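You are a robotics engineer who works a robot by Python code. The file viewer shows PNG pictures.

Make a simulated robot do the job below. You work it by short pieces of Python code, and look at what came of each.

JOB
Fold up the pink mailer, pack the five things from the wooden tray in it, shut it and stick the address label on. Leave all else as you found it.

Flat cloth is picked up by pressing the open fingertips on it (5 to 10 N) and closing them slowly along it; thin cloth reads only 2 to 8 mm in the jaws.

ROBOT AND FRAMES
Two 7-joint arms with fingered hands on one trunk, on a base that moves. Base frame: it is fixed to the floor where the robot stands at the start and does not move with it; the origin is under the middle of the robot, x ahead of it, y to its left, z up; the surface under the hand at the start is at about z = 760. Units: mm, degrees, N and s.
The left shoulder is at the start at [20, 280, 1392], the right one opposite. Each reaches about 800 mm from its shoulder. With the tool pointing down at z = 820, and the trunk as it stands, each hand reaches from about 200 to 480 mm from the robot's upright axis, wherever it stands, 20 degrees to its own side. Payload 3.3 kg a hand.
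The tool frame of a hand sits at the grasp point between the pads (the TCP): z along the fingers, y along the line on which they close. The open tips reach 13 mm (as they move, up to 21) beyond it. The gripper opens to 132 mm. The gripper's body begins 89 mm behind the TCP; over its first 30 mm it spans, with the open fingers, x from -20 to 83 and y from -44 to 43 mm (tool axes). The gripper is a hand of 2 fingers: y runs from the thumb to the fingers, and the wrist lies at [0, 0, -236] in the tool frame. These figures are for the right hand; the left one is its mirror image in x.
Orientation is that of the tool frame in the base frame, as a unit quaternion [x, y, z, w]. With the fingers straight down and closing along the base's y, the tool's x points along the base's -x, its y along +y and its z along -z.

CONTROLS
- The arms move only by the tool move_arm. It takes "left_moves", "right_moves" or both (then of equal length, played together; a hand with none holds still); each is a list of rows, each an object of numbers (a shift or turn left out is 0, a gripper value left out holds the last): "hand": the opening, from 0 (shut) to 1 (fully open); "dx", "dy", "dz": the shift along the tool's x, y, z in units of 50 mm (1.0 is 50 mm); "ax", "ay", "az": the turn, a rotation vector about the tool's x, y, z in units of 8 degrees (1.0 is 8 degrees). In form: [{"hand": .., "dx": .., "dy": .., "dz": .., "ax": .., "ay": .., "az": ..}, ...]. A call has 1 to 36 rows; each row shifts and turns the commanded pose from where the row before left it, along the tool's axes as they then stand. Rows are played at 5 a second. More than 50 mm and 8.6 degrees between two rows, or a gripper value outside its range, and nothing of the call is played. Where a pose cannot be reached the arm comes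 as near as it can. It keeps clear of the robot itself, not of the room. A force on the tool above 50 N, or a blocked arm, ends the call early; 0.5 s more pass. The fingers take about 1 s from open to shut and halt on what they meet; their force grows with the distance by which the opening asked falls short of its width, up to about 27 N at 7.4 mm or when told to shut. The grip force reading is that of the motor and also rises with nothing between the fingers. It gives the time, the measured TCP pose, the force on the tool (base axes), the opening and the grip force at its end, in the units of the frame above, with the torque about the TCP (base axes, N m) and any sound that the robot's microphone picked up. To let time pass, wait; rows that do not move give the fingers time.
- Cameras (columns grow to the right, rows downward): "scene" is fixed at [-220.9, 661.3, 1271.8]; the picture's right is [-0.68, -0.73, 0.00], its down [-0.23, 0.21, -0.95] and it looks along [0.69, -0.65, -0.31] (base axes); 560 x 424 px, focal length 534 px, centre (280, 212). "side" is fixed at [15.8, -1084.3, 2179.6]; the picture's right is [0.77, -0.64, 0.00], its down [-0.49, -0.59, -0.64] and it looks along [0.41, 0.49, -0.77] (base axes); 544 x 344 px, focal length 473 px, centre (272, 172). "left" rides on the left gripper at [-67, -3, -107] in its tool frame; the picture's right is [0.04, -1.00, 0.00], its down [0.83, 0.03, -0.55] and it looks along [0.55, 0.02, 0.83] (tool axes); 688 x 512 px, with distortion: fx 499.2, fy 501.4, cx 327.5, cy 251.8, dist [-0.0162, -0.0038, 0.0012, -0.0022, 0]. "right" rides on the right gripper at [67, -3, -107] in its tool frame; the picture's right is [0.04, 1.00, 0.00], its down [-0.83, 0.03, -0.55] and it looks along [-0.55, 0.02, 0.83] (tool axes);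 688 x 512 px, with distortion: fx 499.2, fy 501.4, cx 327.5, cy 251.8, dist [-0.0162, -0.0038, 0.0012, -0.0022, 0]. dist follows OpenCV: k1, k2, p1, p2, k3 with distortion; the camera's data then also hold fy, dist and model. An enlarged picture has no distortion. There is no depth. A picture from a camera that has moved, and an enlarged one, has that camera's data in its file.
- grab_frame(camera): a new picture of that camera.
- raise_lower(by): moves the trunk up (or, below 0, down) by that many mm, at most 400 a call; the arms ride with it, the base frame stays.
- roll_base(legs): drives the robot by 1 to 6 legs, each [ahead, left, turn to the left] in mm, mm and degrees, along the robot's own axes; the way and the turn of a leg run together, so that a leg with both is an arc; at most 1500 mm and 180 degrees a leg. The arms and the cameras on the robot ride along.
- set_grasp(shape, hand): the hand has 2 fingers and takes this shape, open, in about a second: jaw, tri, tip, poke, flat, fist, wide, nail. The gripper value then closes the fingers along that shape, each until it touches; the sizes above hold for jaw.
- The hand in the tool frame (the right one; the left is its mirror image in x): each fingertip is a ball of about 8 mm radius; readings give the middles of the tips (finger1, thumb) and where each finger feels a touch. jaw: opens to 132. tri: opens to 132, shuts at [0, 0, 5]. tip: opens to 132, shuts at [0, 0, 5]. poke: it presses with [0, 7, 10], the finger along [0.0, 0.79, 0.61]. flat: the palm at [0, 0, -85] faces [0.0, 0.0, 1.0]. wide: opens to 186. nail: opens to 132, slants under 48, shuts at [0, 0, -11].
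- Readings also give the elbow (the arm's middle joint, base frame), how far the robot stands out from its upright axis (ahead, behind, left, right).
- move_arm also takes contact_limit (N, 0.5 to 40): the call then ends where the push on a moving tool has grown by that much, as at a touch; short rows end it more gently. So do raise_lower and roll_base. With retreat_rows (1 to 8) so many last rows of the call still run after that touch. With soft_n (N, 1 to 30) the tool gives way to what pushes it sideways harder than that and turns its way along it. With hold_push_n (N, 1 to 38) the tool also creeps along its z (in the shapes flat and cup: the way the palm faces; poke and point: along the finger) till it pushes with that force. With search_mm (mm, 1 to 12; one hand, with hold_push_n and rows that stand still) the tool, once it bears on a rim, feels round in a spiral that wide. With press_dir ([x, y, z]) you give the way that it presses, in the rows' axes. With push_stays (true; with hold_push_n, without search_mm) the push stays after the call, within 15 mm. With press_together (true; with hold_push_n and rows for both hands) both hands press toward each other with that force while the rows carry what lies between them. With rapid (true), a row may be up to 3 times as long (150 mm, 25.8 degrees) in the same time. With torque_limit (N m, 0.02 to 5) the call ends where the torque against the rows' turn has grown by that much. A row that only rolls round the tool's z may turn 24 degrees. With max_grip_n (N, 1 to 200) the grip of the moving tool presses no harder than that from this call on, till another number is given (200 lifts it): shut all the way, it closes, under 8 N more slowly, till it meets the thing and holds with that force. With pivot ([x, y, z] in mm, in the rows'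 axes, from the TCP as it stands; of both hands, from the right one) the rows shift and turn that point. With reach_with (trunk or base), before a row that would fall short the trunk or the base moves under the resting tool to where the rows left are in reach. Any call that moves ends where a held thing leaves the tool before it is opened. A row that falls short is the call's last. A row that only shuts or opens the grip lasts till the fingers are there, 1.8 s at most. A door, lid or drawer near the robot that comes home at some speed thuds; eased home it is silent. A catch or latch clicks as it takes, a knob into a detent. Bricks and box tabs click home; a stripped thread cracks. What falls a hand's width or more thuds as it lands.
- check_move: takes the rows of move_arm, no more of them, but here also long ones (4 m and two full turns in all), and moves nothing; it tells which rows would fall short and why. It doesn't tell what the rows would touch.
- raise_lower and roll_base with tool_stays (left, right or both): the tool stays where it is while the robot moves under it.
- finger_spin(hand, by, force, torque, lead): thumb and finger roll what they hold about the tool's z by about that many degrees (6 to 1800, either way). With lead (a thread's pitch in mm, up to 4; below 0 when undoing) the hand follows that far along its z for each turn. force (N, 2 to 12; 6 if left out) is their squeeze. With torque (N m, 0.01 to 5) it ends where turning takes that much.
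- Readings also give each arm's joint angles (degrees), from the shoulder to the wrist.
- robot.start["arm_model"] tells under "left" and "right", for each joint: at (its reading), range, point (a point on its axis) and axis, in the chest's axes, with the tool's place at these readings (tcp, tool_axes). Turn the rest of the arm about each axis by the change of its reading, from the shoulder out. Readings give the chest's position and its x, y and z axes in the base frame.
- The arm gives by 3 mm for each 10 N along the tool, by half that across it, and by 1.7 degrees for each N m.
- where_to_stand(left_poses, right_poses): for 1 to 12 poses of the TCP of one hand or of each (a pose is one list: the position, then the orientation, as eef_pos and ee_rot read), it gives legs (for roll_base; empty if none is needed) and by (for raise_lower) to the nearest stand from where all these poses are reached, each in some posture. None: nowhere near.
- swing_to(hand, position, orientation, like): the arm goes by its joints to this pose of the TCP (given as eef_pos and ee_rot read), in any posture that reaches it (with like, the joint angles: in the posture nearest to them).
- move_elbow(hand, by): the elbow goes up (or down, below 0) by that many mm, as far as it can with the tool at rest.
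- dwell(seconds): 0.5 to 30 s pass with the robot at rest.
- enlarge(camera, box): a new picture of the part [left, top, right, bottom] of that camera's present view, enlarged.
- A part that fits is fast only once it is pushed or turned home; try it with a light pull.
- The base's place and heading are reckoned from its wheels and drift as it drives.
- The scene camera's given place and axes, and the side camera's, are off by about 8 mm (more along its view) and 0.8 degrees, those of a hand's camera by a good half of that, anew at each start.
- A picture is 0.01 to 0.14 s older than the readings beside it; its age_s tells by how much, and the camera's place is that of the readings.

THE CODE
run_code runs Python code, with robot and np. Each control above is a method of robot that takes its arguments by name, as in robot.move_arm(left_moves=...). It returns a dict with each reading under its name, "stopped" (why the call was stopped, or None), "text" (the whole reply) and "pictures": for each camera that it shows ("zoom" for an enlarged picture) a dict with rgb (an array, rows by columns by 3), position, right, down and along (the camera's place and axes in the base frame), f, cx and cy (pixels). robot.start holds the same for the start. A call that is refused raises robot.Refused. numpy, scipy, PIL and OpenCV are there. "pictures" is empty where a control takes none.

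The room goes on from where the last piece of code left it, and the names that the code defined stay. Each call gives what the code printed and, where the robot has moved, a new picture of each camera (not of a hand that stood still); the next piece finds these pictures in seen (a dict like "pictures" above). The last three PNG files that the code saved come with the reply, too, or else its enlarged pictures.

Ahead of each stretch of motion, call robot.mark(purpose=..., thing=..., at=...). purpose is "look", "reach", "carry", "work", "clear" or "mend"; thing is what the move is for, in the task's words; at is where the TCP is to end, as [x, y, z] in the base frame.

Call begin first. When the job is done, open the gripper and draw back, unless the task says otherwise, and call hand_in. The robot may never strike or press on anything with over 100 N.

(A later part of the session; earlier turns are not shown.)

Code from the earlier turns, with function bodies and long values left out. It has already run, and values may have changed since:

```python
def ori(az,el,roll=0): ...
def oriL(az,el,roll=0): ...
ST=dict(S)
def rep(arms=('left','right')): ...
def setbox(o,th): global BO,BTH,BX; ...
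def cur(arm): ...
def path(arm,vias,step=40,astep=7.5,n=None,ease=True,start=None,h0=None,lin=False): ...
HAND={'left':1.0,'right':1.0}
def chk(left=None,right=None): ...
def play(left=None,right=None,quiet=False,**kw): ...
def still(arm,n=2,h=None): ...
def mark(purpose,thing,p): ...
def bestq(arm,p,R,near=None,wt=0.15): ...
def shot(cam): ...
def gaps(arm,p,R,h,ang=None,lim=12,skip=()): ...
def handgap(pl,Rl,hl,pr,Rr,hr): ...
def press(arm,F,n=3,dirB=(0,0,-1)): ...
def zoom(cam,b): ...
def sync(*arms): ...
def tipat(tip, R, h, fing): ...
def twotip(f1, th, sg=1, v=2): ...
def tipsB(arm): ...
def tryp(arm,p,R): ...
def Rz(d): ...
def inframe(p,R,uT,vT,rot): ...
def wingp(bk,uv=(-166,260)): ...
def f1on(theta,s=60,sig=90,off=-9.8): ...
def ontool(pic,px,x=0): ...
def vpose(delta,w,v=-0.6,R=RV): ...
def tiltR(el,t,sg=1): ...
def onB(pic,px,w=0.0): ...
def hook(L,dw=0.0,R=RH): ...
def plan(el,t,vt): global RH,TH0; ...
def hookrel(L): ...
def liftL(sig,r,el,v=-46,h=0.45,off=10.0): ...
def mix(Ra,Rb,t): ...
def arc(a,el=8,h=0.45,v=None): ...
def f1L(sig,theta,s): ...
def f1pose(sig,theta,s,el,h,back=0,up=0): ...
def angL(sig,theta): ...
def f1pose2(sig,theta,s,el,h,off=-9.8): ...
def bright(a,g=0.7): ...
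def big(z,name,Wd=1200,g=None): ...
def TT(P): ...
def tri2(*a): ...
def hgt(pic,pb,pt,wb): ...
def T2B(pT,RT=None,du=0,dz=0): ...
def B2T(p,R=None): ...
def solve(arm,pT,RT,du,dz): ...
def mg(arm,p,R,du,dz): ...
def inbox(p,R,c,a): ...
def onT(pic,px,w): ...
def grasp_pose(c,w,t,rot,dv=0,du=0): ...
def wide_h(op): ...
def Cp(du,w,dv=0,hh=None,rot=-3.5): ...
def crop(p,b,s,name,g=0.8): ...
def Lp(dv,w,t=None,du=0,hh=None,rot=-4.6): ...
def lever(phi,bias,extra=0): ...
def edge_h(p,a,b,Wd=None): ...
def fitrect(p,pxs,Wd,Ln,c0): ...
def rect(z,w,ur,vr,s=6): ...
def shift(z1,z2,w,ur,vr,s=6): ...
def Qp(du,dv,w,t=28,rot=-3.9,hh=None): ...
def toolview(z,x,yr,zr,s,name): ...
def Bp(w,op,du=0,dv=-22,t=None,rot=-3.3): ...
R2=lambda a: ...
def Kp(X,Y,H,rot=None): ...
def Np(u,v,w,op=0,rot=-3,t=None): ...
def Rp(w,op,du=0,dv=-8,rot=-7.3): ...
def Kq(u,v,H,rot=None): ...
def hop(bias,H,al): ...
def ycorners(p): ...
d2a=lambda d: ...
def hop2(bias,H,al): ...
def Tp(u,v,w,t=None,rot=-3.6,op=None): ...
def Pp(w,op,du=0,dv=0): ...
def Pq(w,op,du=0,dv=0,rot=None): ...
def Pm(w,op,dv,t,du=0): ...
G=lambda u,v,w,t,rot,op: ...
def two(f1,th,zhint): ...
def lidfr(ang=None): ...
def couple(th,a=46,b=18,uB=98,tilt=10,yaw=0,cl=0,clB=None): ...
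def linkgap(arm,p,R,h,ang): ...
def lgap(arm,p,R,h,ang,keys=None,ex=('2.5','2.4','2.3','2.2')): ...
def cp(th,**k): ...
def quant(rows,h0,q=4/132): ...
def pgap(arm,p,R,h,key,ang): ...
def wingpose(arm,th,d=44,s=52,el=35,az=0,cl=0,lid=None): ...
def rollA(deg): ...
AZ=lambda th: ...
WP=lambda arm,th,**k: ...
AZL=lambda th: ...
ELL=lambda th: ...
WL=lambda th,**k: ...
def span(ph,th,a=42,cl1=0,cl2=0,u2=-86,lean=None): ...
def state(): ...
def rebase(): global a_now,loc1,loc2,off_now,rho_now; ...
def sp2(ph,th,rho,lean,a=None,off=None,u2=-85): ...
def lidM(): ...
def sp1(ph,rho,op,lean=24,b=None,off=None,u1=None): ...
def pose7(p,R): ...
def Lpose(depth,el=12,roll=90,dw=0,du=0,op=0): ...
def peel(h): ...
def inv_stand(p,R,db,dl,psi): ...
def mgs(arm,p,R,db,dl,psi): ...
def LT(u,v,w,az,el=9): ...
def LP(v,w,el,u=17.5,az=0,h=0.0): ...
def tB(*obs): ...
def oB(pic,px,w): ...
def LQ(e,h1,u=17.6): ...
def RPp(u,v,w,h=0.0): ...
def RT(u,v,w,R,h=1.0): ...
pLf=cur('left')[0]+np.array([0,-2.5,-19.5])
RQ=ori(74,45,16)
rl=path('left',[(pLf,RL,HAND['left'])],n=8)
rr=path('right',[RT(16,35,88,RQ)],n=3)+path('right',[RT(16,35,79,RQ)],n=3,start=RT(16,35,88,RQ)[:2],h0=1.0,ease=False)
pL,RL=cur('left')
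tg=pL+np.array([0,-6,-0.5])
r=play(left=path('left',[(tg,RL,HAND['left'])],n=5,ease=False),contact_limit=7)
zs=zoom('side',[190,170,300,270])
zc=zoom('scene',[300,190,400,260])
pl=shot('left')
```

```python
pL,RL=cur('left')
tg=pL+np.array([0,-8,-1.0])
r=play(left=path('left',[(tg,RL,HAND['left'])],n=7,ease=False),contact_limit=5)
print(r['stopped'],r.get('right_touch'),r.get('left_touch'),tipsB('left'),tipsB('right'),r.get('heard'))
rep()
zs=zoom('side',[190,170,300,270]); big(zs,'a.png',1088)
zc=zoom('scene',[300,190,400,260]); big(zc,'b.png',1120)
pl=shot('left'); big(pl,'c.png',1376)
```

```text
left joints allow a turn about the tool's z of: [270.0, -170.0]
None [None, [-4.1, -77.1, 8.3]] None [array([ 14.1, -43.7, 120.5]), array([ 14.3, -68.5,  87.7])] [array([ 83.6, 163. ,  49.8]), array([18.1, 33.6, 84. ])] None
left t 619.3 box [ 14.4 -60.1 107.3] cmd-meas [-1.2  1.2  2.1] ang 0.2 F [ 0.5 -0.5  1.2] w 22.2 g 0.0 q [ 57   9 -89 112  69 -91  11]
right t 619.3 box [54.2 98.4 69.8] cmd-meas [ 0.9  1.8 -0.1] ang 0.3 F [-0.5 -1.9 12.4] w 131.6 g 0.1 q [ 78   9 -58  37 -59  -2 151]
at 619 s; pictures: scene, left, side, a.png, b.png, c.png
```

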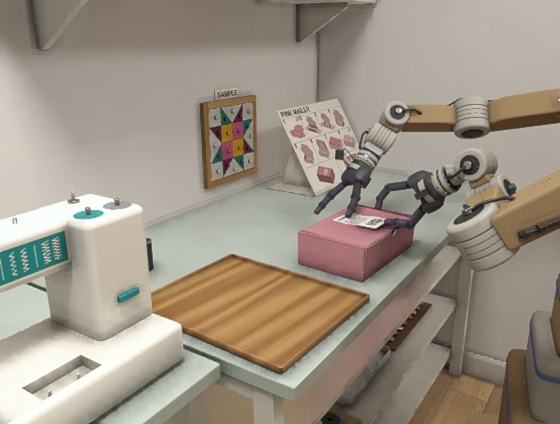

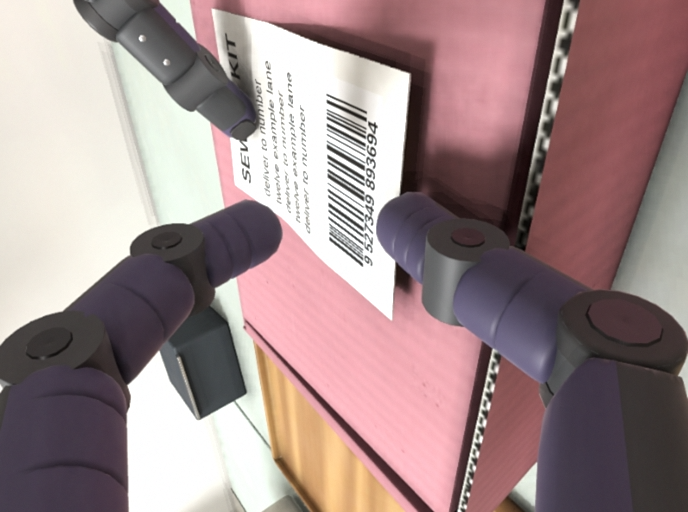

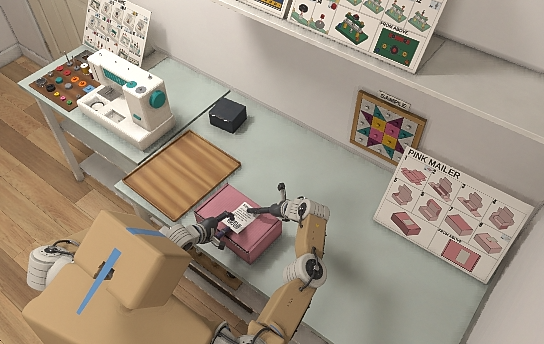

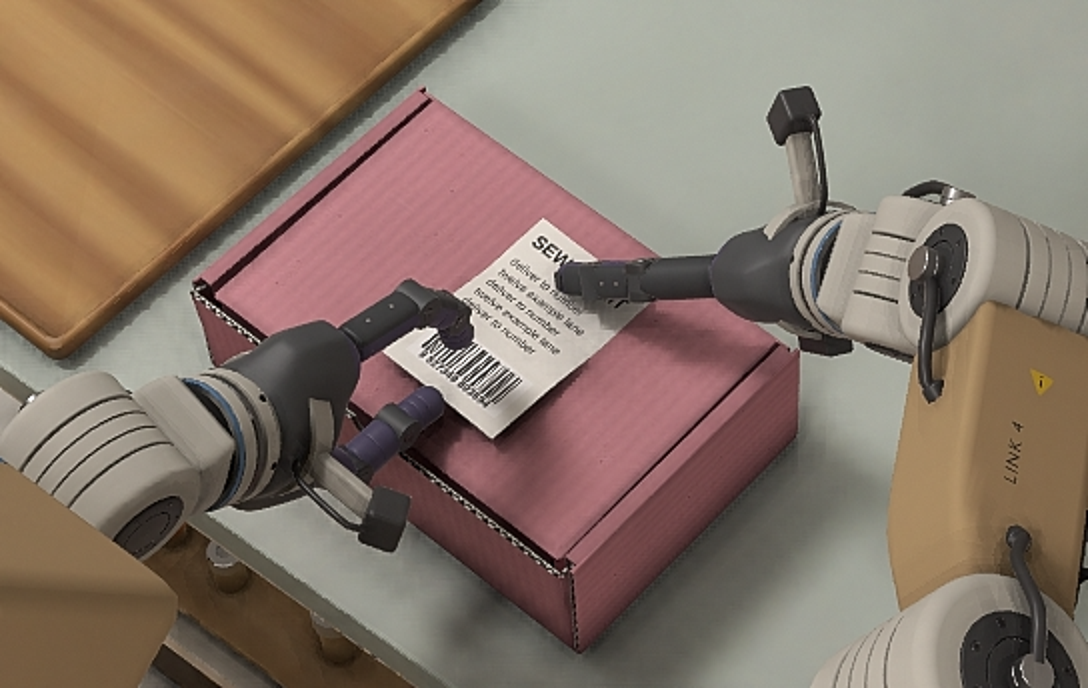

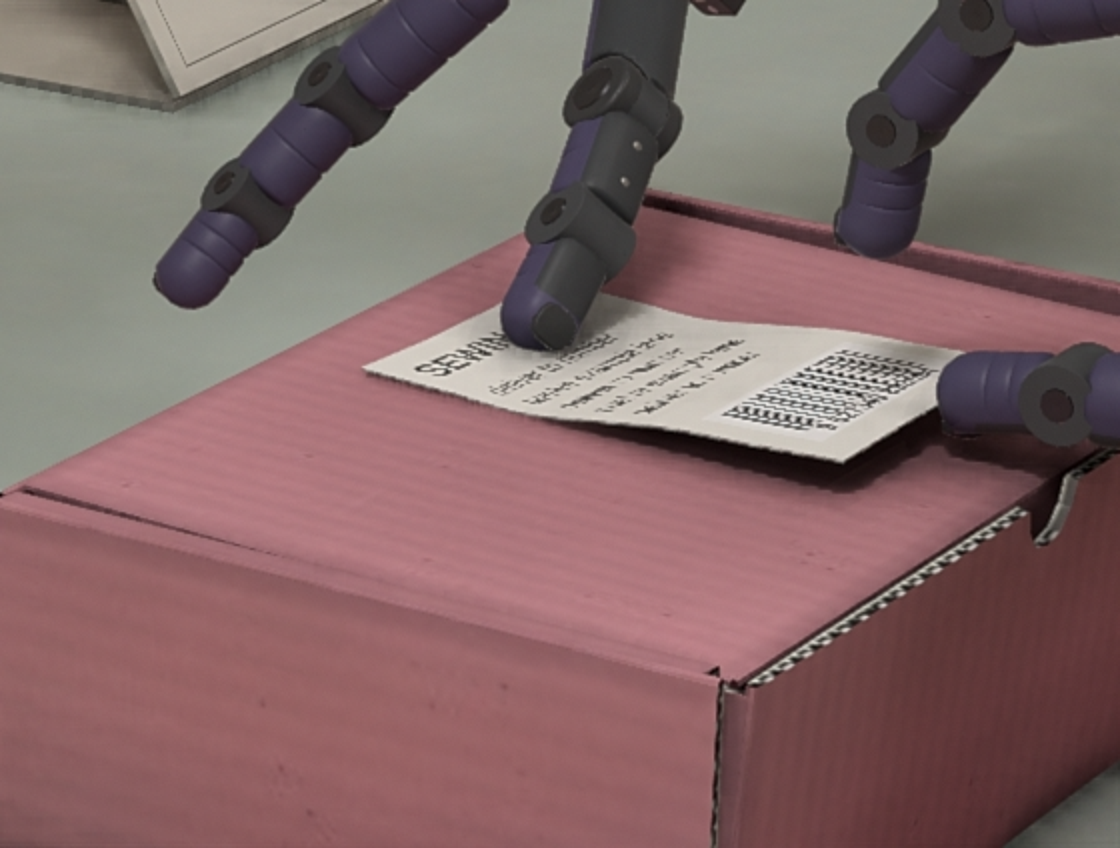

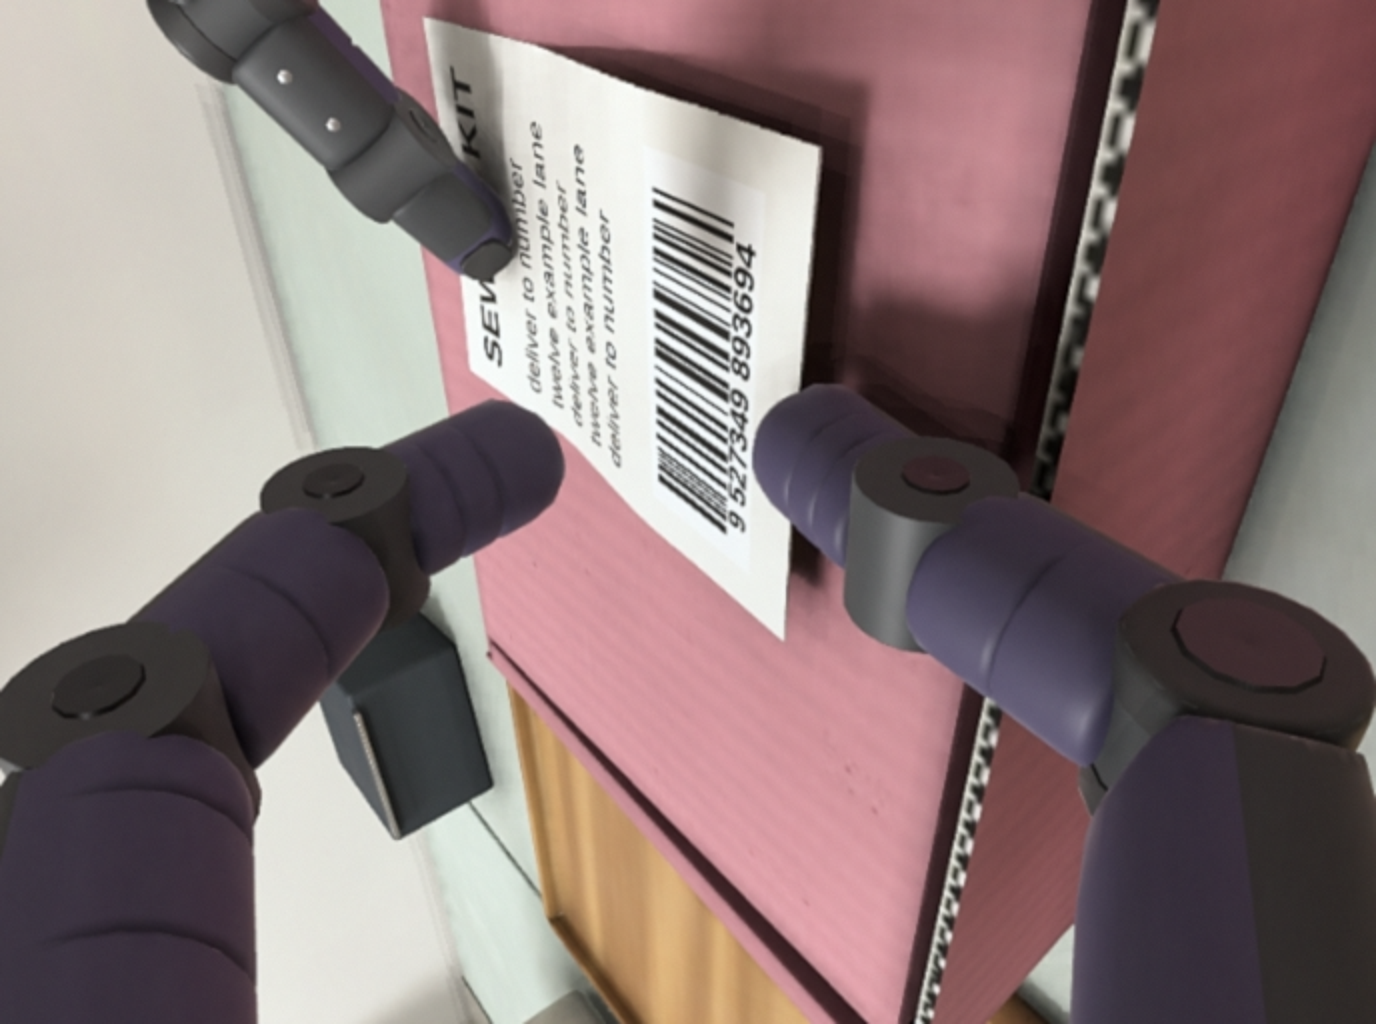

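```python
print('far-left',oB(zs,(542,219),77.6),'near-right',tB((zs,(494,438)),(pl,(822,147))),'near-left',tB((zc,(845,462)),(pl,(783,640))))
pL,RL=cur('left')
for fin,Rf in [((-70,-105,215),oriL(-8,28,90)),((-90,-100,220),oriL(-8,28,90)),((-60,-115,220),oriL(0,25,90))]:
    rows=path('left',[(pL+np.array([-2,-6,18]),RL,0.2),(np.array(fin,float),Rf,1.0)],n=10)
    chk(left=rows)
    print(bestq('left',np.array(fin,float),Rf,near=ST['left_joint angles']), [min([g[0] for g in gaps('left',*x,lim=60).values()] or [99]) for x in rows])
RQ2=ori(80,45,16); RQ3=ori(89,45,15)
for R,v in ((RQ2,-2),(RQ3,-39)):
    p,_,_=RT(16,v,83,R); print(v,gaps('right',p,R,1.0,lim=20),bestq('right',p,R,near=ST['right_joint angles']))
```

```text
far-left [-22.6  56.3  77.6] near-right (array([ 45.9, -55.1,  75.2]), [0.8, 0.8]) near-left (array([-27.4, -58.8,  83.6]), [0.6, 0.6])
left_moves 10 every row is in reach
left fingertips at the last pose, as now bent (base frame): [[409.0, -238.0, 992.0], [389.0, -239.0, 955.0]]
None [14.8, 26.6, 35.0, 43.7, 52.3, 99, 99, 99, 99, 99]
left_moves 10 every row is in reach
left fingertips at the last pose, as now bent (base frame): [[410.0, -217.0, 996.0], [390.0, -218.0, 960.0]]
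None [14.7, 26.9, 35.6, 44.6, 53.4, 99, 99, 99, 99, 99]
left_moves 10 every row is in reach
left fingertips at the last pose, as now bent (base frame): [[400.0, -248.0, 997.0], [383.0, -251.0, 960.0]]
(array([ 77.,  33., -97., 142.,  47., -96.,  44.]), 2, array([-309., -355.,  278.])) [14.7, 26.7, 35.5, 44.7, 53.9, 99, 99, 99, 99, 99]
-2 {'lid': (-2.6, 't2.5')} (array([ 75.,  10., -54.,  43., -63.,  -6., 148.]), 21, array([ 377., -133.,  276.]))
-39 {'back': (1.4, 'f1.3'), 'lid': (-2.1, 't2.5')} (array([ 78.,  10., -65.,  45., -63.,   6., 148.]), 21, array([ 374., -131.,  288.]))
at 619 s; pictures: scene, side
```

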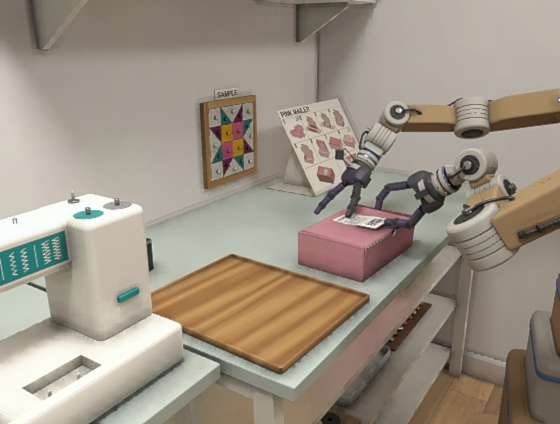

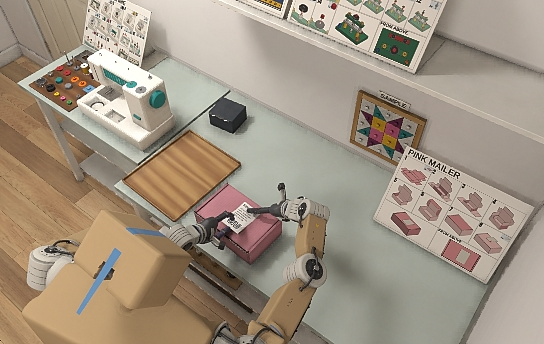

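```python
pL,RL=cur('left'); pR,RR=cur('right')
fin=np.array([-90,-100,220.]); Rf=oriL(-8,28,90)
rl=path('left',[(pL+np.array([-2,-6,18]),RL,0.2),(fin,Rf,1.0)],n=10)
RQ2=ori(81,45,16)
rr=path('right',[(pR+np.array([0,0,15]),RR,1.0),RT(15,16,104,mix(RR,RQ2,0.5)),RT(14,-2,102,RQ2)],n=10)
chk(left=rl,right=rr)
print([round(handgap(a[0],a[1],a[2],b[0],b[1],b[2])[0]) for a,b in zip(rl,rr)])
mark('work','address label',RT(14,-2,84,RQ2)[0])
r=play(left=rl,right=rr)
print(r['stopped'],r.get('right_touch'),tipsB('right'),r.get('heard'))
rep()
zs=zoom('side',[190,170,300,270]); big(zs,'a.png',1088)
zc=zoom('scene',[300,190,400,260]); big(zc,'b.png',1120)
```

```text
left_moves 10 every row is in reach
left fingertips at the last pose, as now bent (base frame): [[410.0, -217.0, 996.0], [390.0, -218.0, 960.0]]
right_moves 10 every row is in reach
right fingertips at the last pose, as now bent (base frame): [[657.0, -324.0, 831.0], [512.0, -301.0, 856.0]]
[77, 85, 96, 107, 118, 125, 133, 142, 153, 159]
left joints allow a turn about the tool's z of: [150.0, -190.0]|right joints allow a turn about the tool's z of: [80.0, -360.0]
None None [array([ 65.5, 134.4,  69.2]), array([14.2, -2.7, 93.3])] None
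left t 622.5 box [ -87.6 -100.   220.3] cmd-meas [-2.4 -0.  -0.3] ang 0.2 F [0.2 0.3 0.1] w 130.5 g 0.1 q [ 51  26 -64 140  73 -99 -16]
right t 622.5 box [43.5 65.8 85.1] cmd-meas [-0.3  0.6  5.8] ang 1.8 F [-0.6  0.5  0.3] w 131.7 g 0.0 q [ 77  11 -57  48 -64  -6 153]
at 623 s; pictures: scene, right, left, side, a.png, b.png
```

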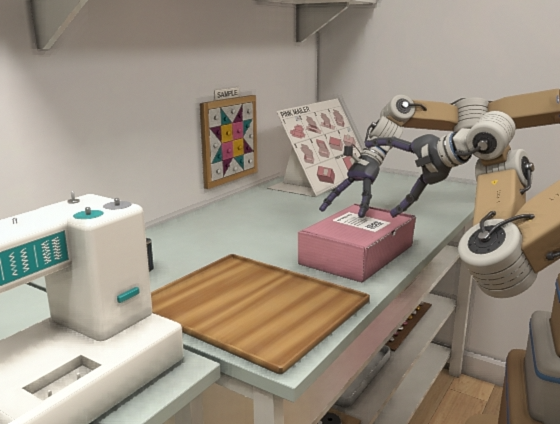

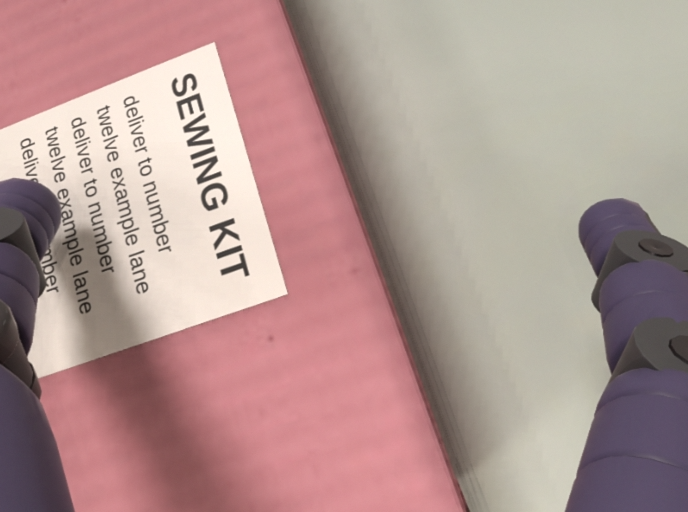

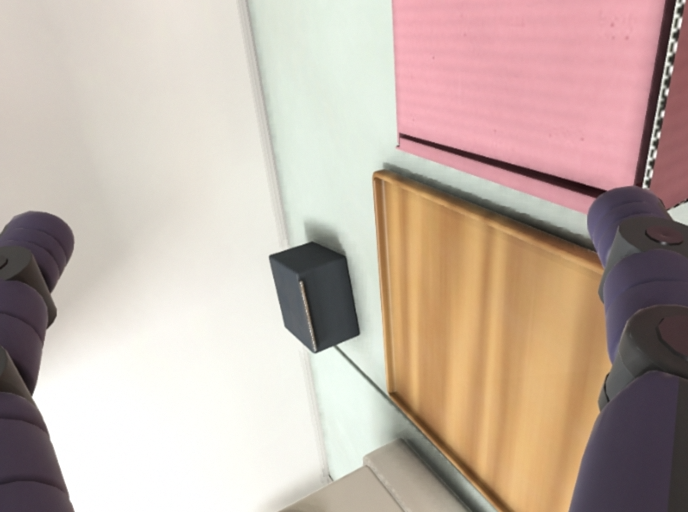

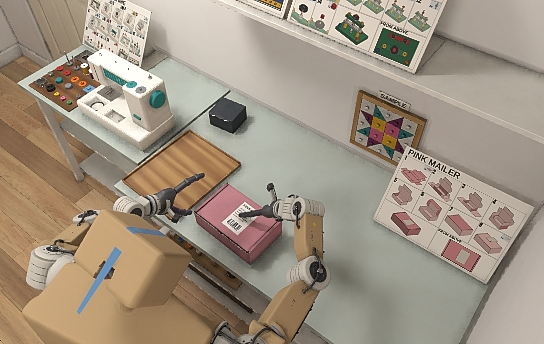

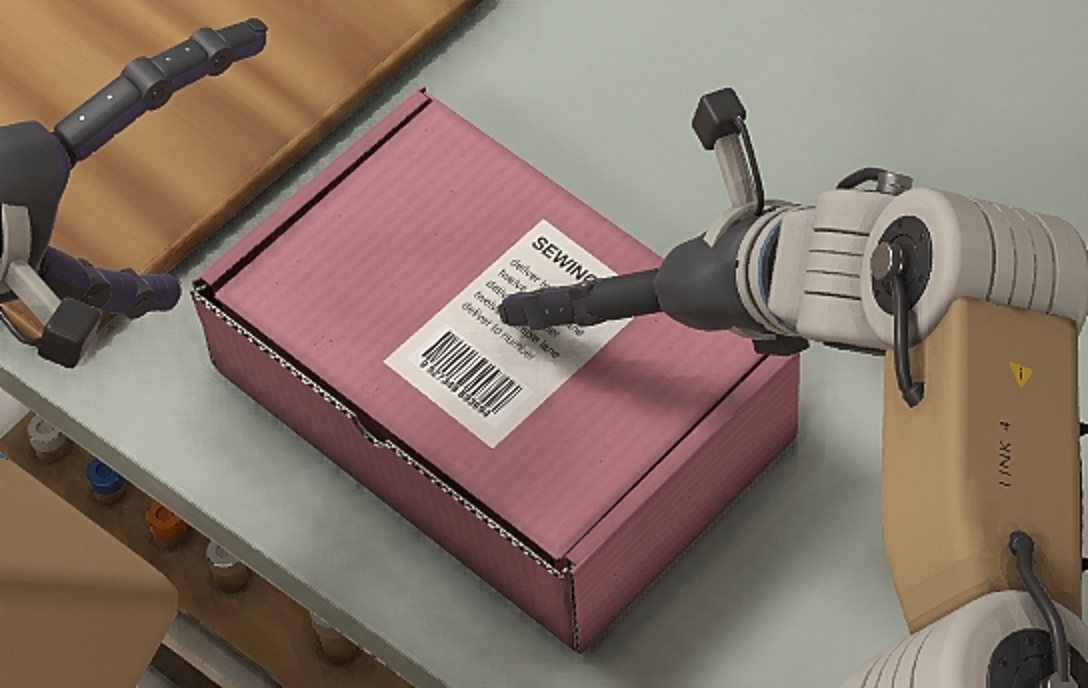

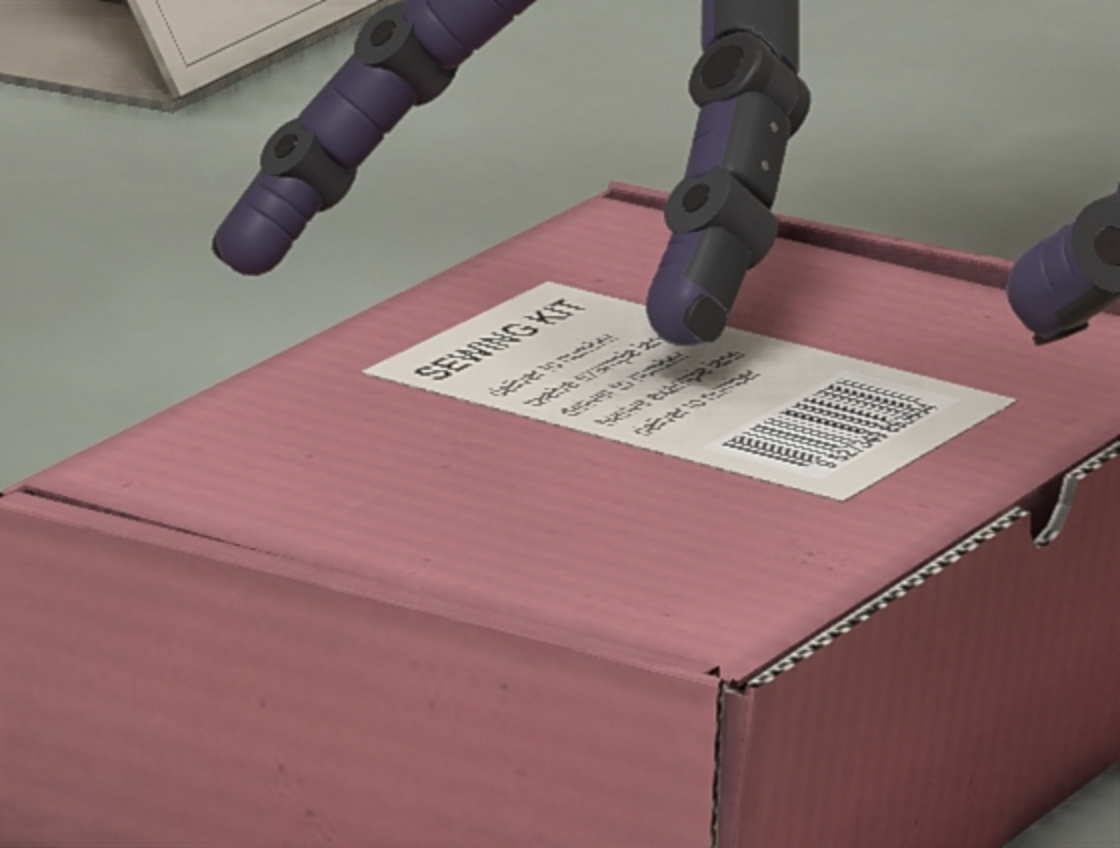

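```python
sync('right')
pR,RR=cur('right')
mark('work','address label',pR+np.array([0,0,-11]))
r=play(right=path('right',[(pR+np.array([0,0,-16]),RR,1.0)],n=4,ease=False),contact_limit=4)
print(r['stopped'],r.get('right_touch'),tipsB('right'),r.get('heard'))
r=press('right',12,n=7)
print(r['stopped'],r.get('right_touch'),tipsB('right'),r.get('heard'))
rep(['right'])
for az,el,ro in [(94,45,15),(98,45,15),(96,42,12)]:
    R=ori(az,el,ro); p,_,_=RT(13,-39,82,R); print(az,gaps('right',p,R,1.0,lim=25),bestq('right',p,R,near=ST['right_joint angles']))
zs=zoom('side',[190,170,300,270]); big(zs,'a.png',1088)
zc=zoom('scene',[300,190,400,260]); big(zc,'b.png',1120)
```

```text
STOPPED: stopped in row 4 (right hand): the force on the tool changed by as much as was asked; the commanded pose now lies on the row's line, as far along as the tool got
right joints allow a turn about the tool's z of: [80.0, -360.0]|stopped in row 4 (right hand): the force on the tool changed by as much as was asked; the commanded pose now lies on the row's line, as far along as the tool got
stopped in row 4 (right hand): the force on the tool changed by as much as was asked; the commanded pose now lies on the row's line, as far along as the tool got [None, [-5.3, -73.6, 10.6]] [array([ 64.4, 135.8,  58.7]), array([13. , -1.1, 83.7])] None
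right joints allow a turn about the tool's z of: [90.0, -360.0]
None [None, [-4.0, -78.2, 9.0]] [array([ 64.4, 135.1,  53.6]), array([13.6, -2.4, 83.2])] None
right t 625.8 box [42.7 66.9 71.4] cmd-meas [0. 0. 0.] ang 0.0 F [ 1.2  2.1 12.1] w 132.0 g 0.1 q [ 76  10 -57  44 -62  -3 150]
94 {'back': (4.9, 'f1.3'), 'lid': (-3.1, 't2.5')} (array([ 85.,   4., -82.,  33., -58.,  24., 148.]), 24, array([ 341., -133.,  314.]))
98 {'back': (7.3, 'f1.3'), 'lid': (-3.1, 't2.5')} (array([  89.,   -3., -101.,   20.,  -50.,   44.,  152.]), 18, array([ 306., -145.,  322.]))
96 {'back': (8.2, 'f1.3'), 'lid': (-3.1, 't2.5')} (array([ 86.,   1., -88.,  27., -54.,  34., 144.]), 24, array([ 329., -137.,  315.]))
at 626 s; pictures: scene, right, side, a.png, b.png
```

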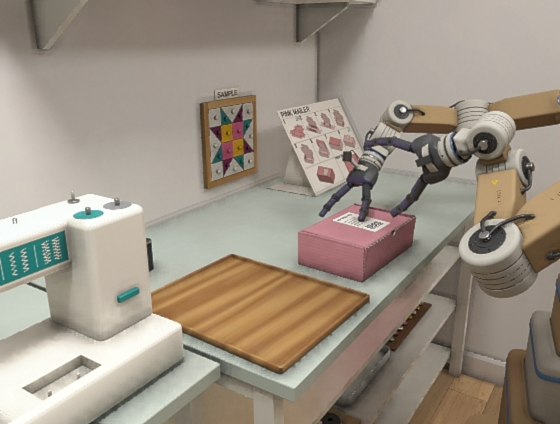

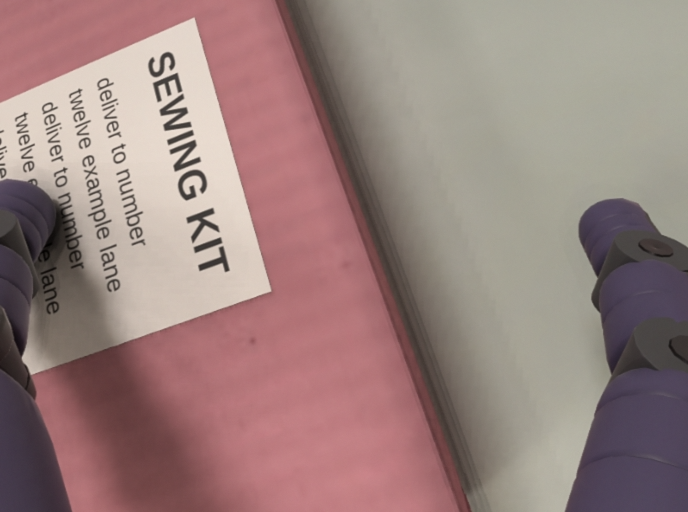

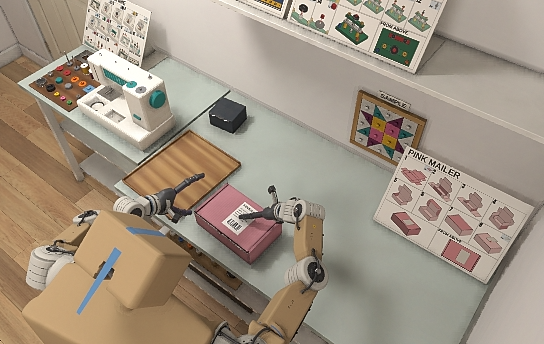

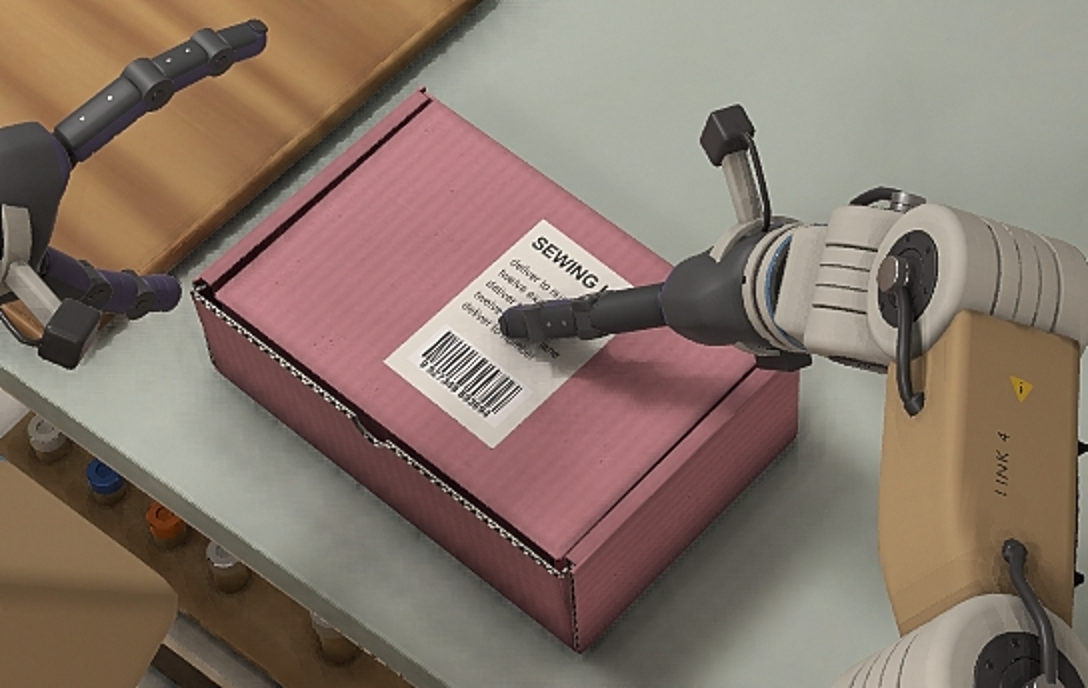

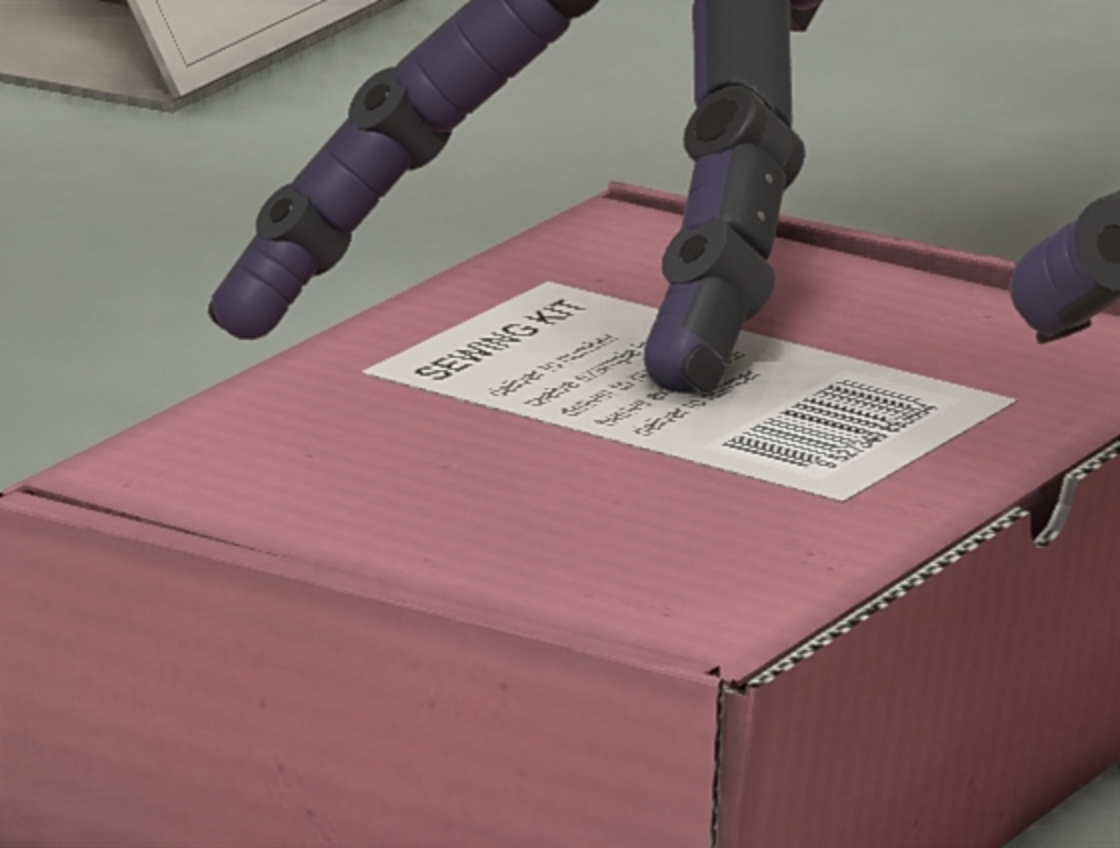

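```python
for az,el,ro in [(85,45,6),(88,45,8),(90,45,8),(90,42,10),(88,48,6),(92,45,9)]:
    R=ori(az,el,ro); p,_,_=RT(13,-38,81,R); print((az,el,ro),gaps('right',p,R,1.0,lim=25),bestq('right',p,R,near=ST['right_joint angles'])[:2],(R.T@np.array([0,0,-1.])).round(2))
print(BO,BX)
```

```text
(85, 45, 6) {'back': (9.9, 'f1.5'), 'lid': (-4.0, 't2.5')} (array([ 78.,  12., -67.,  52., -59.,   2., 148.]), 24) [-0.7   0.07  0.71]
(88, 45, 8) {'back': (9.4, 'f1.5'), 'lid': (-4.1, 't2.5')} (array([ 81.,  10., -72.,  47., -58.,  10., 148.]), 24) [-0.7   0.1   0.71]
(90, 45, 8) {'back': (10.5, 'f1.5'), 'lid': (-4.1, 't2.5')} (array([ 82.,   7., -73.,  41., -59.,  13., 144.]), 25) [-0.7   0.1   0.71]
(90, 42, 10) {'back': (7.4, 'f1.3'), 'lid': (-4.1, 't2.5')} (array([ 79.,  10., -70.,  44., -58.,  12., 144.]), 26) [-0.73  0.13  0.67]
(88, 48, 6) {'back': (12.2, 'f2.1'), 'lid': (-4.0, 't2.5')} (array([ 84.,   7., -77.,  44., -59.,  12., 148.]), 24) [-0.67  0.07  0.74]
(92, 45, 9) {'back': (10.4, 'f1.4'), 'lid': (-4.1, 't2.5')} (array([ 85.,   5., -79.,  36., -58.,  20., 144.]), 26) [-0.7   0.11  0.71]
[ 511.98476299 -286.40808039  762.6       ] [[ 0.19276867  0.98124423  0.        ]
 [-0.98124423  0.19276867  0.        ]
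 [ 0.          0.          1.        ]]
at 626 s; pictures: none, as the robot has not moved
```

```python
pR,RR=cur('right'); RQ3=ori(89,45,8)
rr=path('right',[(pR+np.array([0,0,15]),RR,1.0),RT(14,-20,104,mix(RR,RQ3,0.5)),RT(13,-38,100,RQ3)],n=7)
chk(right=rr)
mark('work','address label',RT(13,-38,82,RQ3)[0])
r=play(right=rr); print(r['stopped'],tipsB('right'))
sync('right'); pR,RR=cur('right')
dz=tipsB('right')[1][2]-76.5
r=play(right=path('right',[(pR+np.array([0,0,-dz]),RR,1.0)],n=4,ease=False),contact_limit=4)
print(r['stopped'],r.get('right_touch'),tipsB('right'),r.get('heard'))
r=press('right',12,n=7)
print(r['stopped'],r.get('right_touch'),tipsB('right'),r.get('heard'))
rep(['right'])
zs=zoom('side',[190,170,300,270]); big(zs,'a.png',1088)
zc=zoom('scene',[300,190,400,260]); big(zc,'b.png',1120)
```

```text
right_moves 7 every row is in reach
right fingertips at the last pose, as now bent (base frame): [[624.0, -294.0, 842.0], [475.0, -307.0, 854.0]]
right joints allow a turn about the tool's z of: [80.0, -360.0]
None [array([ 30. , 107.8,  79.9]), array([ 13.3, -39.1,  89.8])]
STOPPED: stopped in row 4 (right hand): the force on the tool changed by as much as was asked; the commanded pose now lies on the row's line, as far along as the tool got
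right joints allow a turn about the tool's z of: [90.0, -360.0]|stopped in row 4 (right hand): the force on the tool changed by as much as was asked; the commanded pose now lies on the row's line, as far along as the tool got
stopped in row 4 (right hand): the force on the tool changed by as much as was asked; the commanded pose now lies on the row's line, as far along as the tool got [None, [-5.1, -74.1, 10.2]] [array([ 29.4, 109.1,  71.4]), array([ 14.2, -37.8,  83.9])] None
right joints allow a turn about the tool's z of: [90.0, -360.0]
None [None, [-4.7, -79.7, 11.4]] [array([ 29.3, 107.5,  66.4]), array([ 11.8, -39.6,  81.3])] None
right t 630.7 box [24.4 34.8 77.5] cmd-meas [0. 0. 0.] ang 0.0 F [-0.7  3.  12.1] w 131.7 g 0.1 q [ 78   7 -60  42 -66   2 139]
at 631 s; pictures: scene, right, side, a.png, b.png
```

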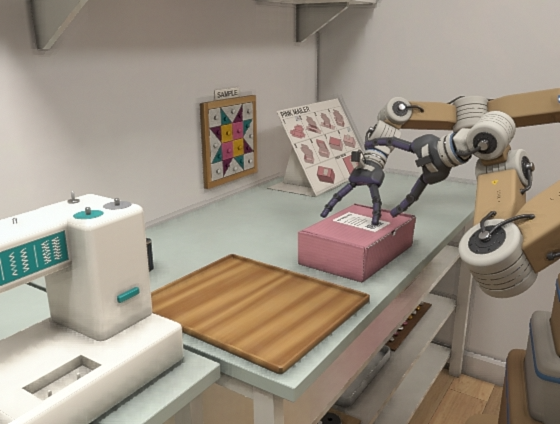

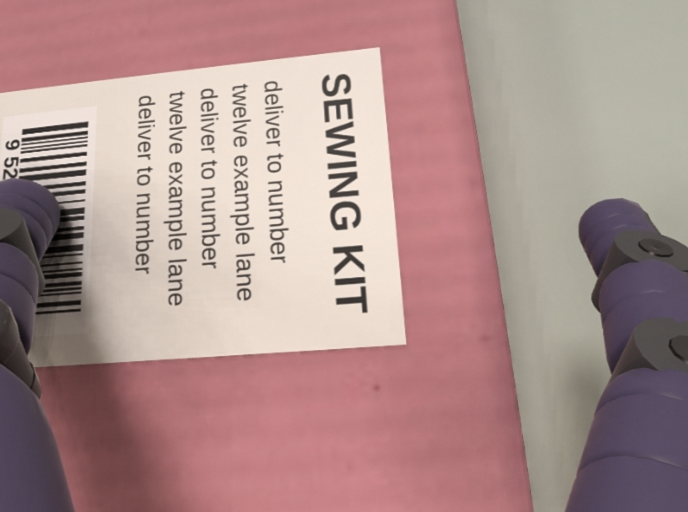

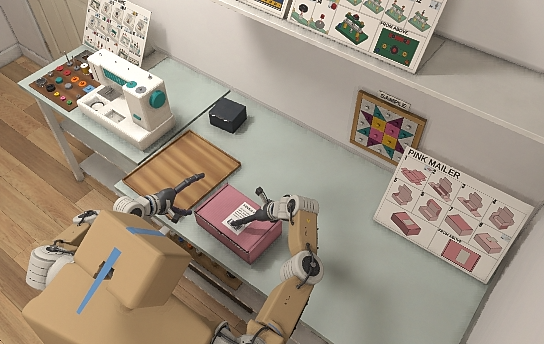

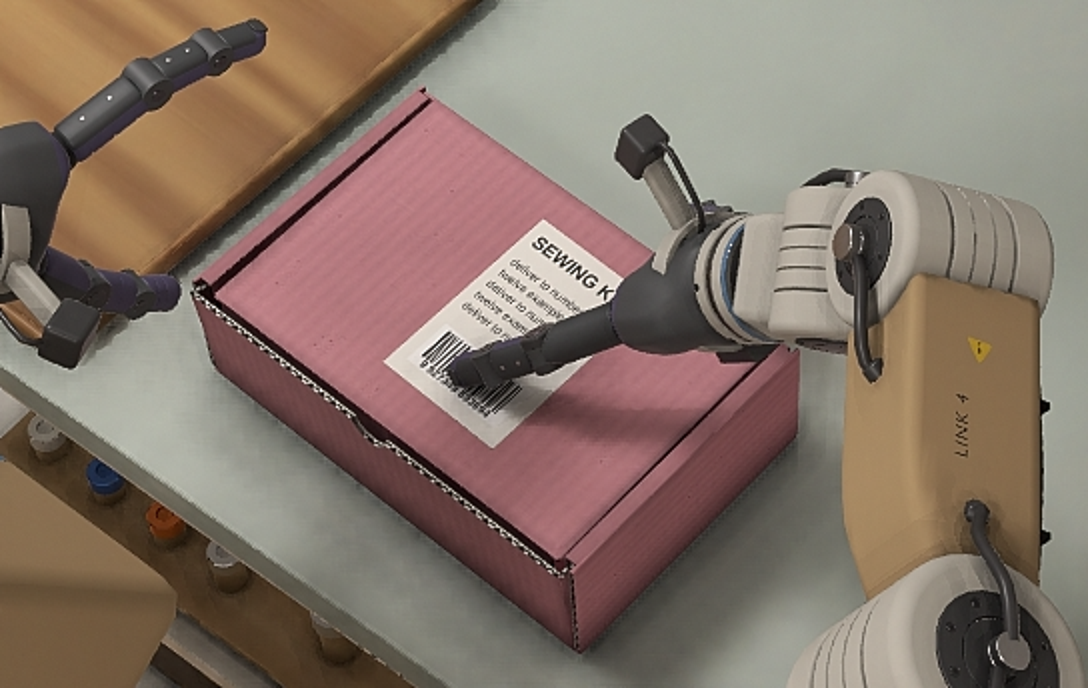

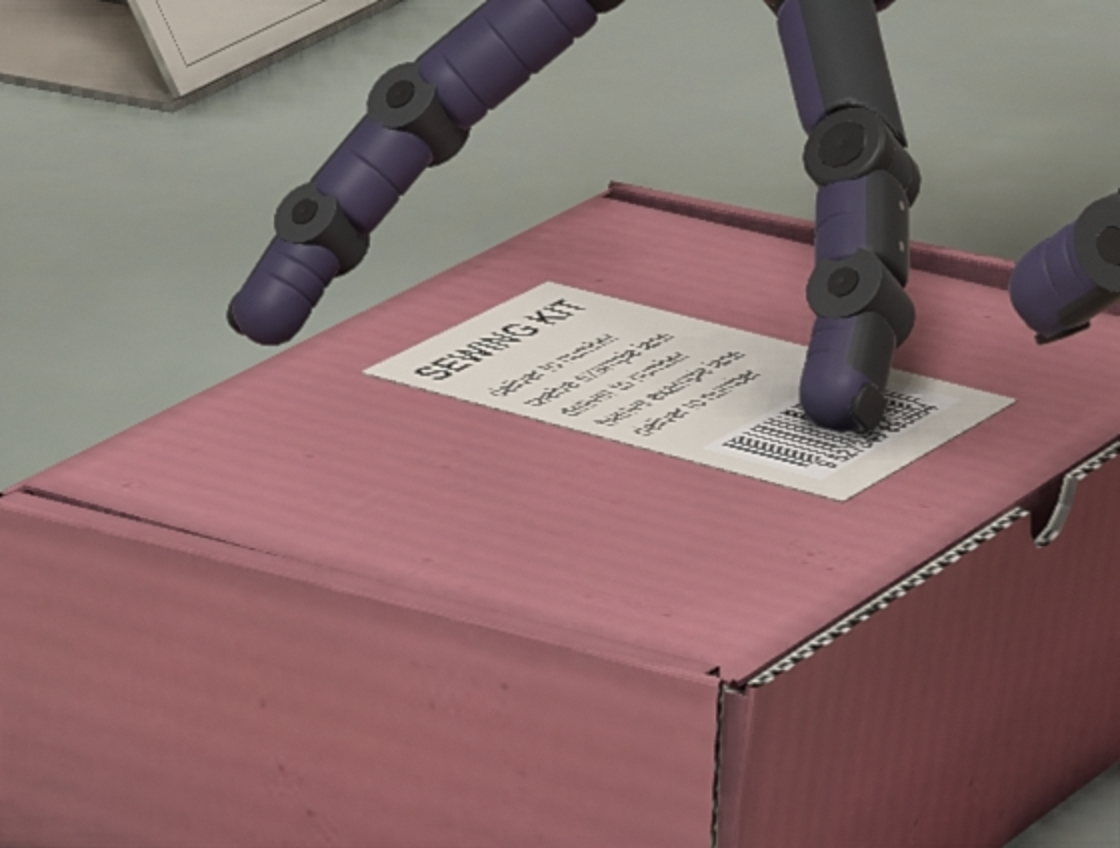

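```python
zs0,zc0=zs,zc
pR,RR=cur('right')
rows=still('right',3)+path('right',[(pR+np.array([6,0,0]),RR,1.0)],n=5,ease=False)
mark('work','address label',pR+np.array([6,0,3]))
r=play(right=rows,hold_push_n=4,press_dir=[float(x) for x in RR.T@np.array([0,0,-1.])])
print(r['stopped'],r.get('right_touch'),tipsB('right'),r.get('heard'))
rep(['right'])
zs=zoom('side',[190,170,300,270]); big(zs,'a.png',1088)
zc=zoom('scene',[300,190,400,260]); big(zc,'b.png',1120)
import cv2
def shift(a,b,c,s=14):
    x,y=c[0]//2,c[1]//2
    A=cv2.cvtColor(a['rgb'],cv2.COLOR_RGB2GRAY).astype(np.float32); B=cv2.cvtColor(b['rgb'],cv2.COLOR_RGB2GRAY).astype(np.float32)
    A=cv2.resize(A,None,fx=4,fy=4,interpolation=cv2.INTER_CUBIC);B=cv2.resize(B,None,fx=4,fy=4,interpolation=cv2.INTER_CUBIC)
    x*=4;y*=4;s*=4;m=40
    T=A[y-s:y+s,x-s:x+s]; S=B[y-s-m:y+s+m,x-s-m:x+s+m]
    R_=cv2.matchTemplate(S,T,cv2.TM_CCOEFF_NORMED); j=np.unravel_index(R_.argmax(),R_.shape)
    return ((j[1]-m)/2,(j[0]-m)/2,round(float(R_.max()),2))
for n_,c in dict(boxBL=(425,92),boxFR=(570,566),notch=(370,435),labFL=(543,225),labNL=(388,362),labNR=(492,443)).items(): print(n_,shift(zs0,zs,c))
```

```text
right joints allow a turn about the tool's z of: [90.0, -360.0]
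None [None, [-5.5, -78.3, 10.6]] [array([ 34.4, 109.5,  70.7]), array([ 17.8, -36.8,  82.8])] None
right t 632.8 box [29.6 36.5 80.4] cmd-meas [0. 0. 0.] ang 0.0 F [-1.3 -0.   3.7] w 131.3 g 0.0 q [ 78   9 -59  46 -66   0 140]
boxBL (np.float64(0.0), np.float64(0.0), 1.0)
boxFR (np.float64(0.0), np.float64(0.0), 1.0)
notch (np.float64(0.0), np.float64(0.0), 1.0)
labFL (np.float64(0.0), np.float64(0.0), 1.0)
labNL (np.float64(0.0), np.float64(0.0), 1.0)
labNR (np.float64(0.0), np.float64(0.0), 0.99)
at 633 s; pictures: scene, right, side, a.png, b.png
```

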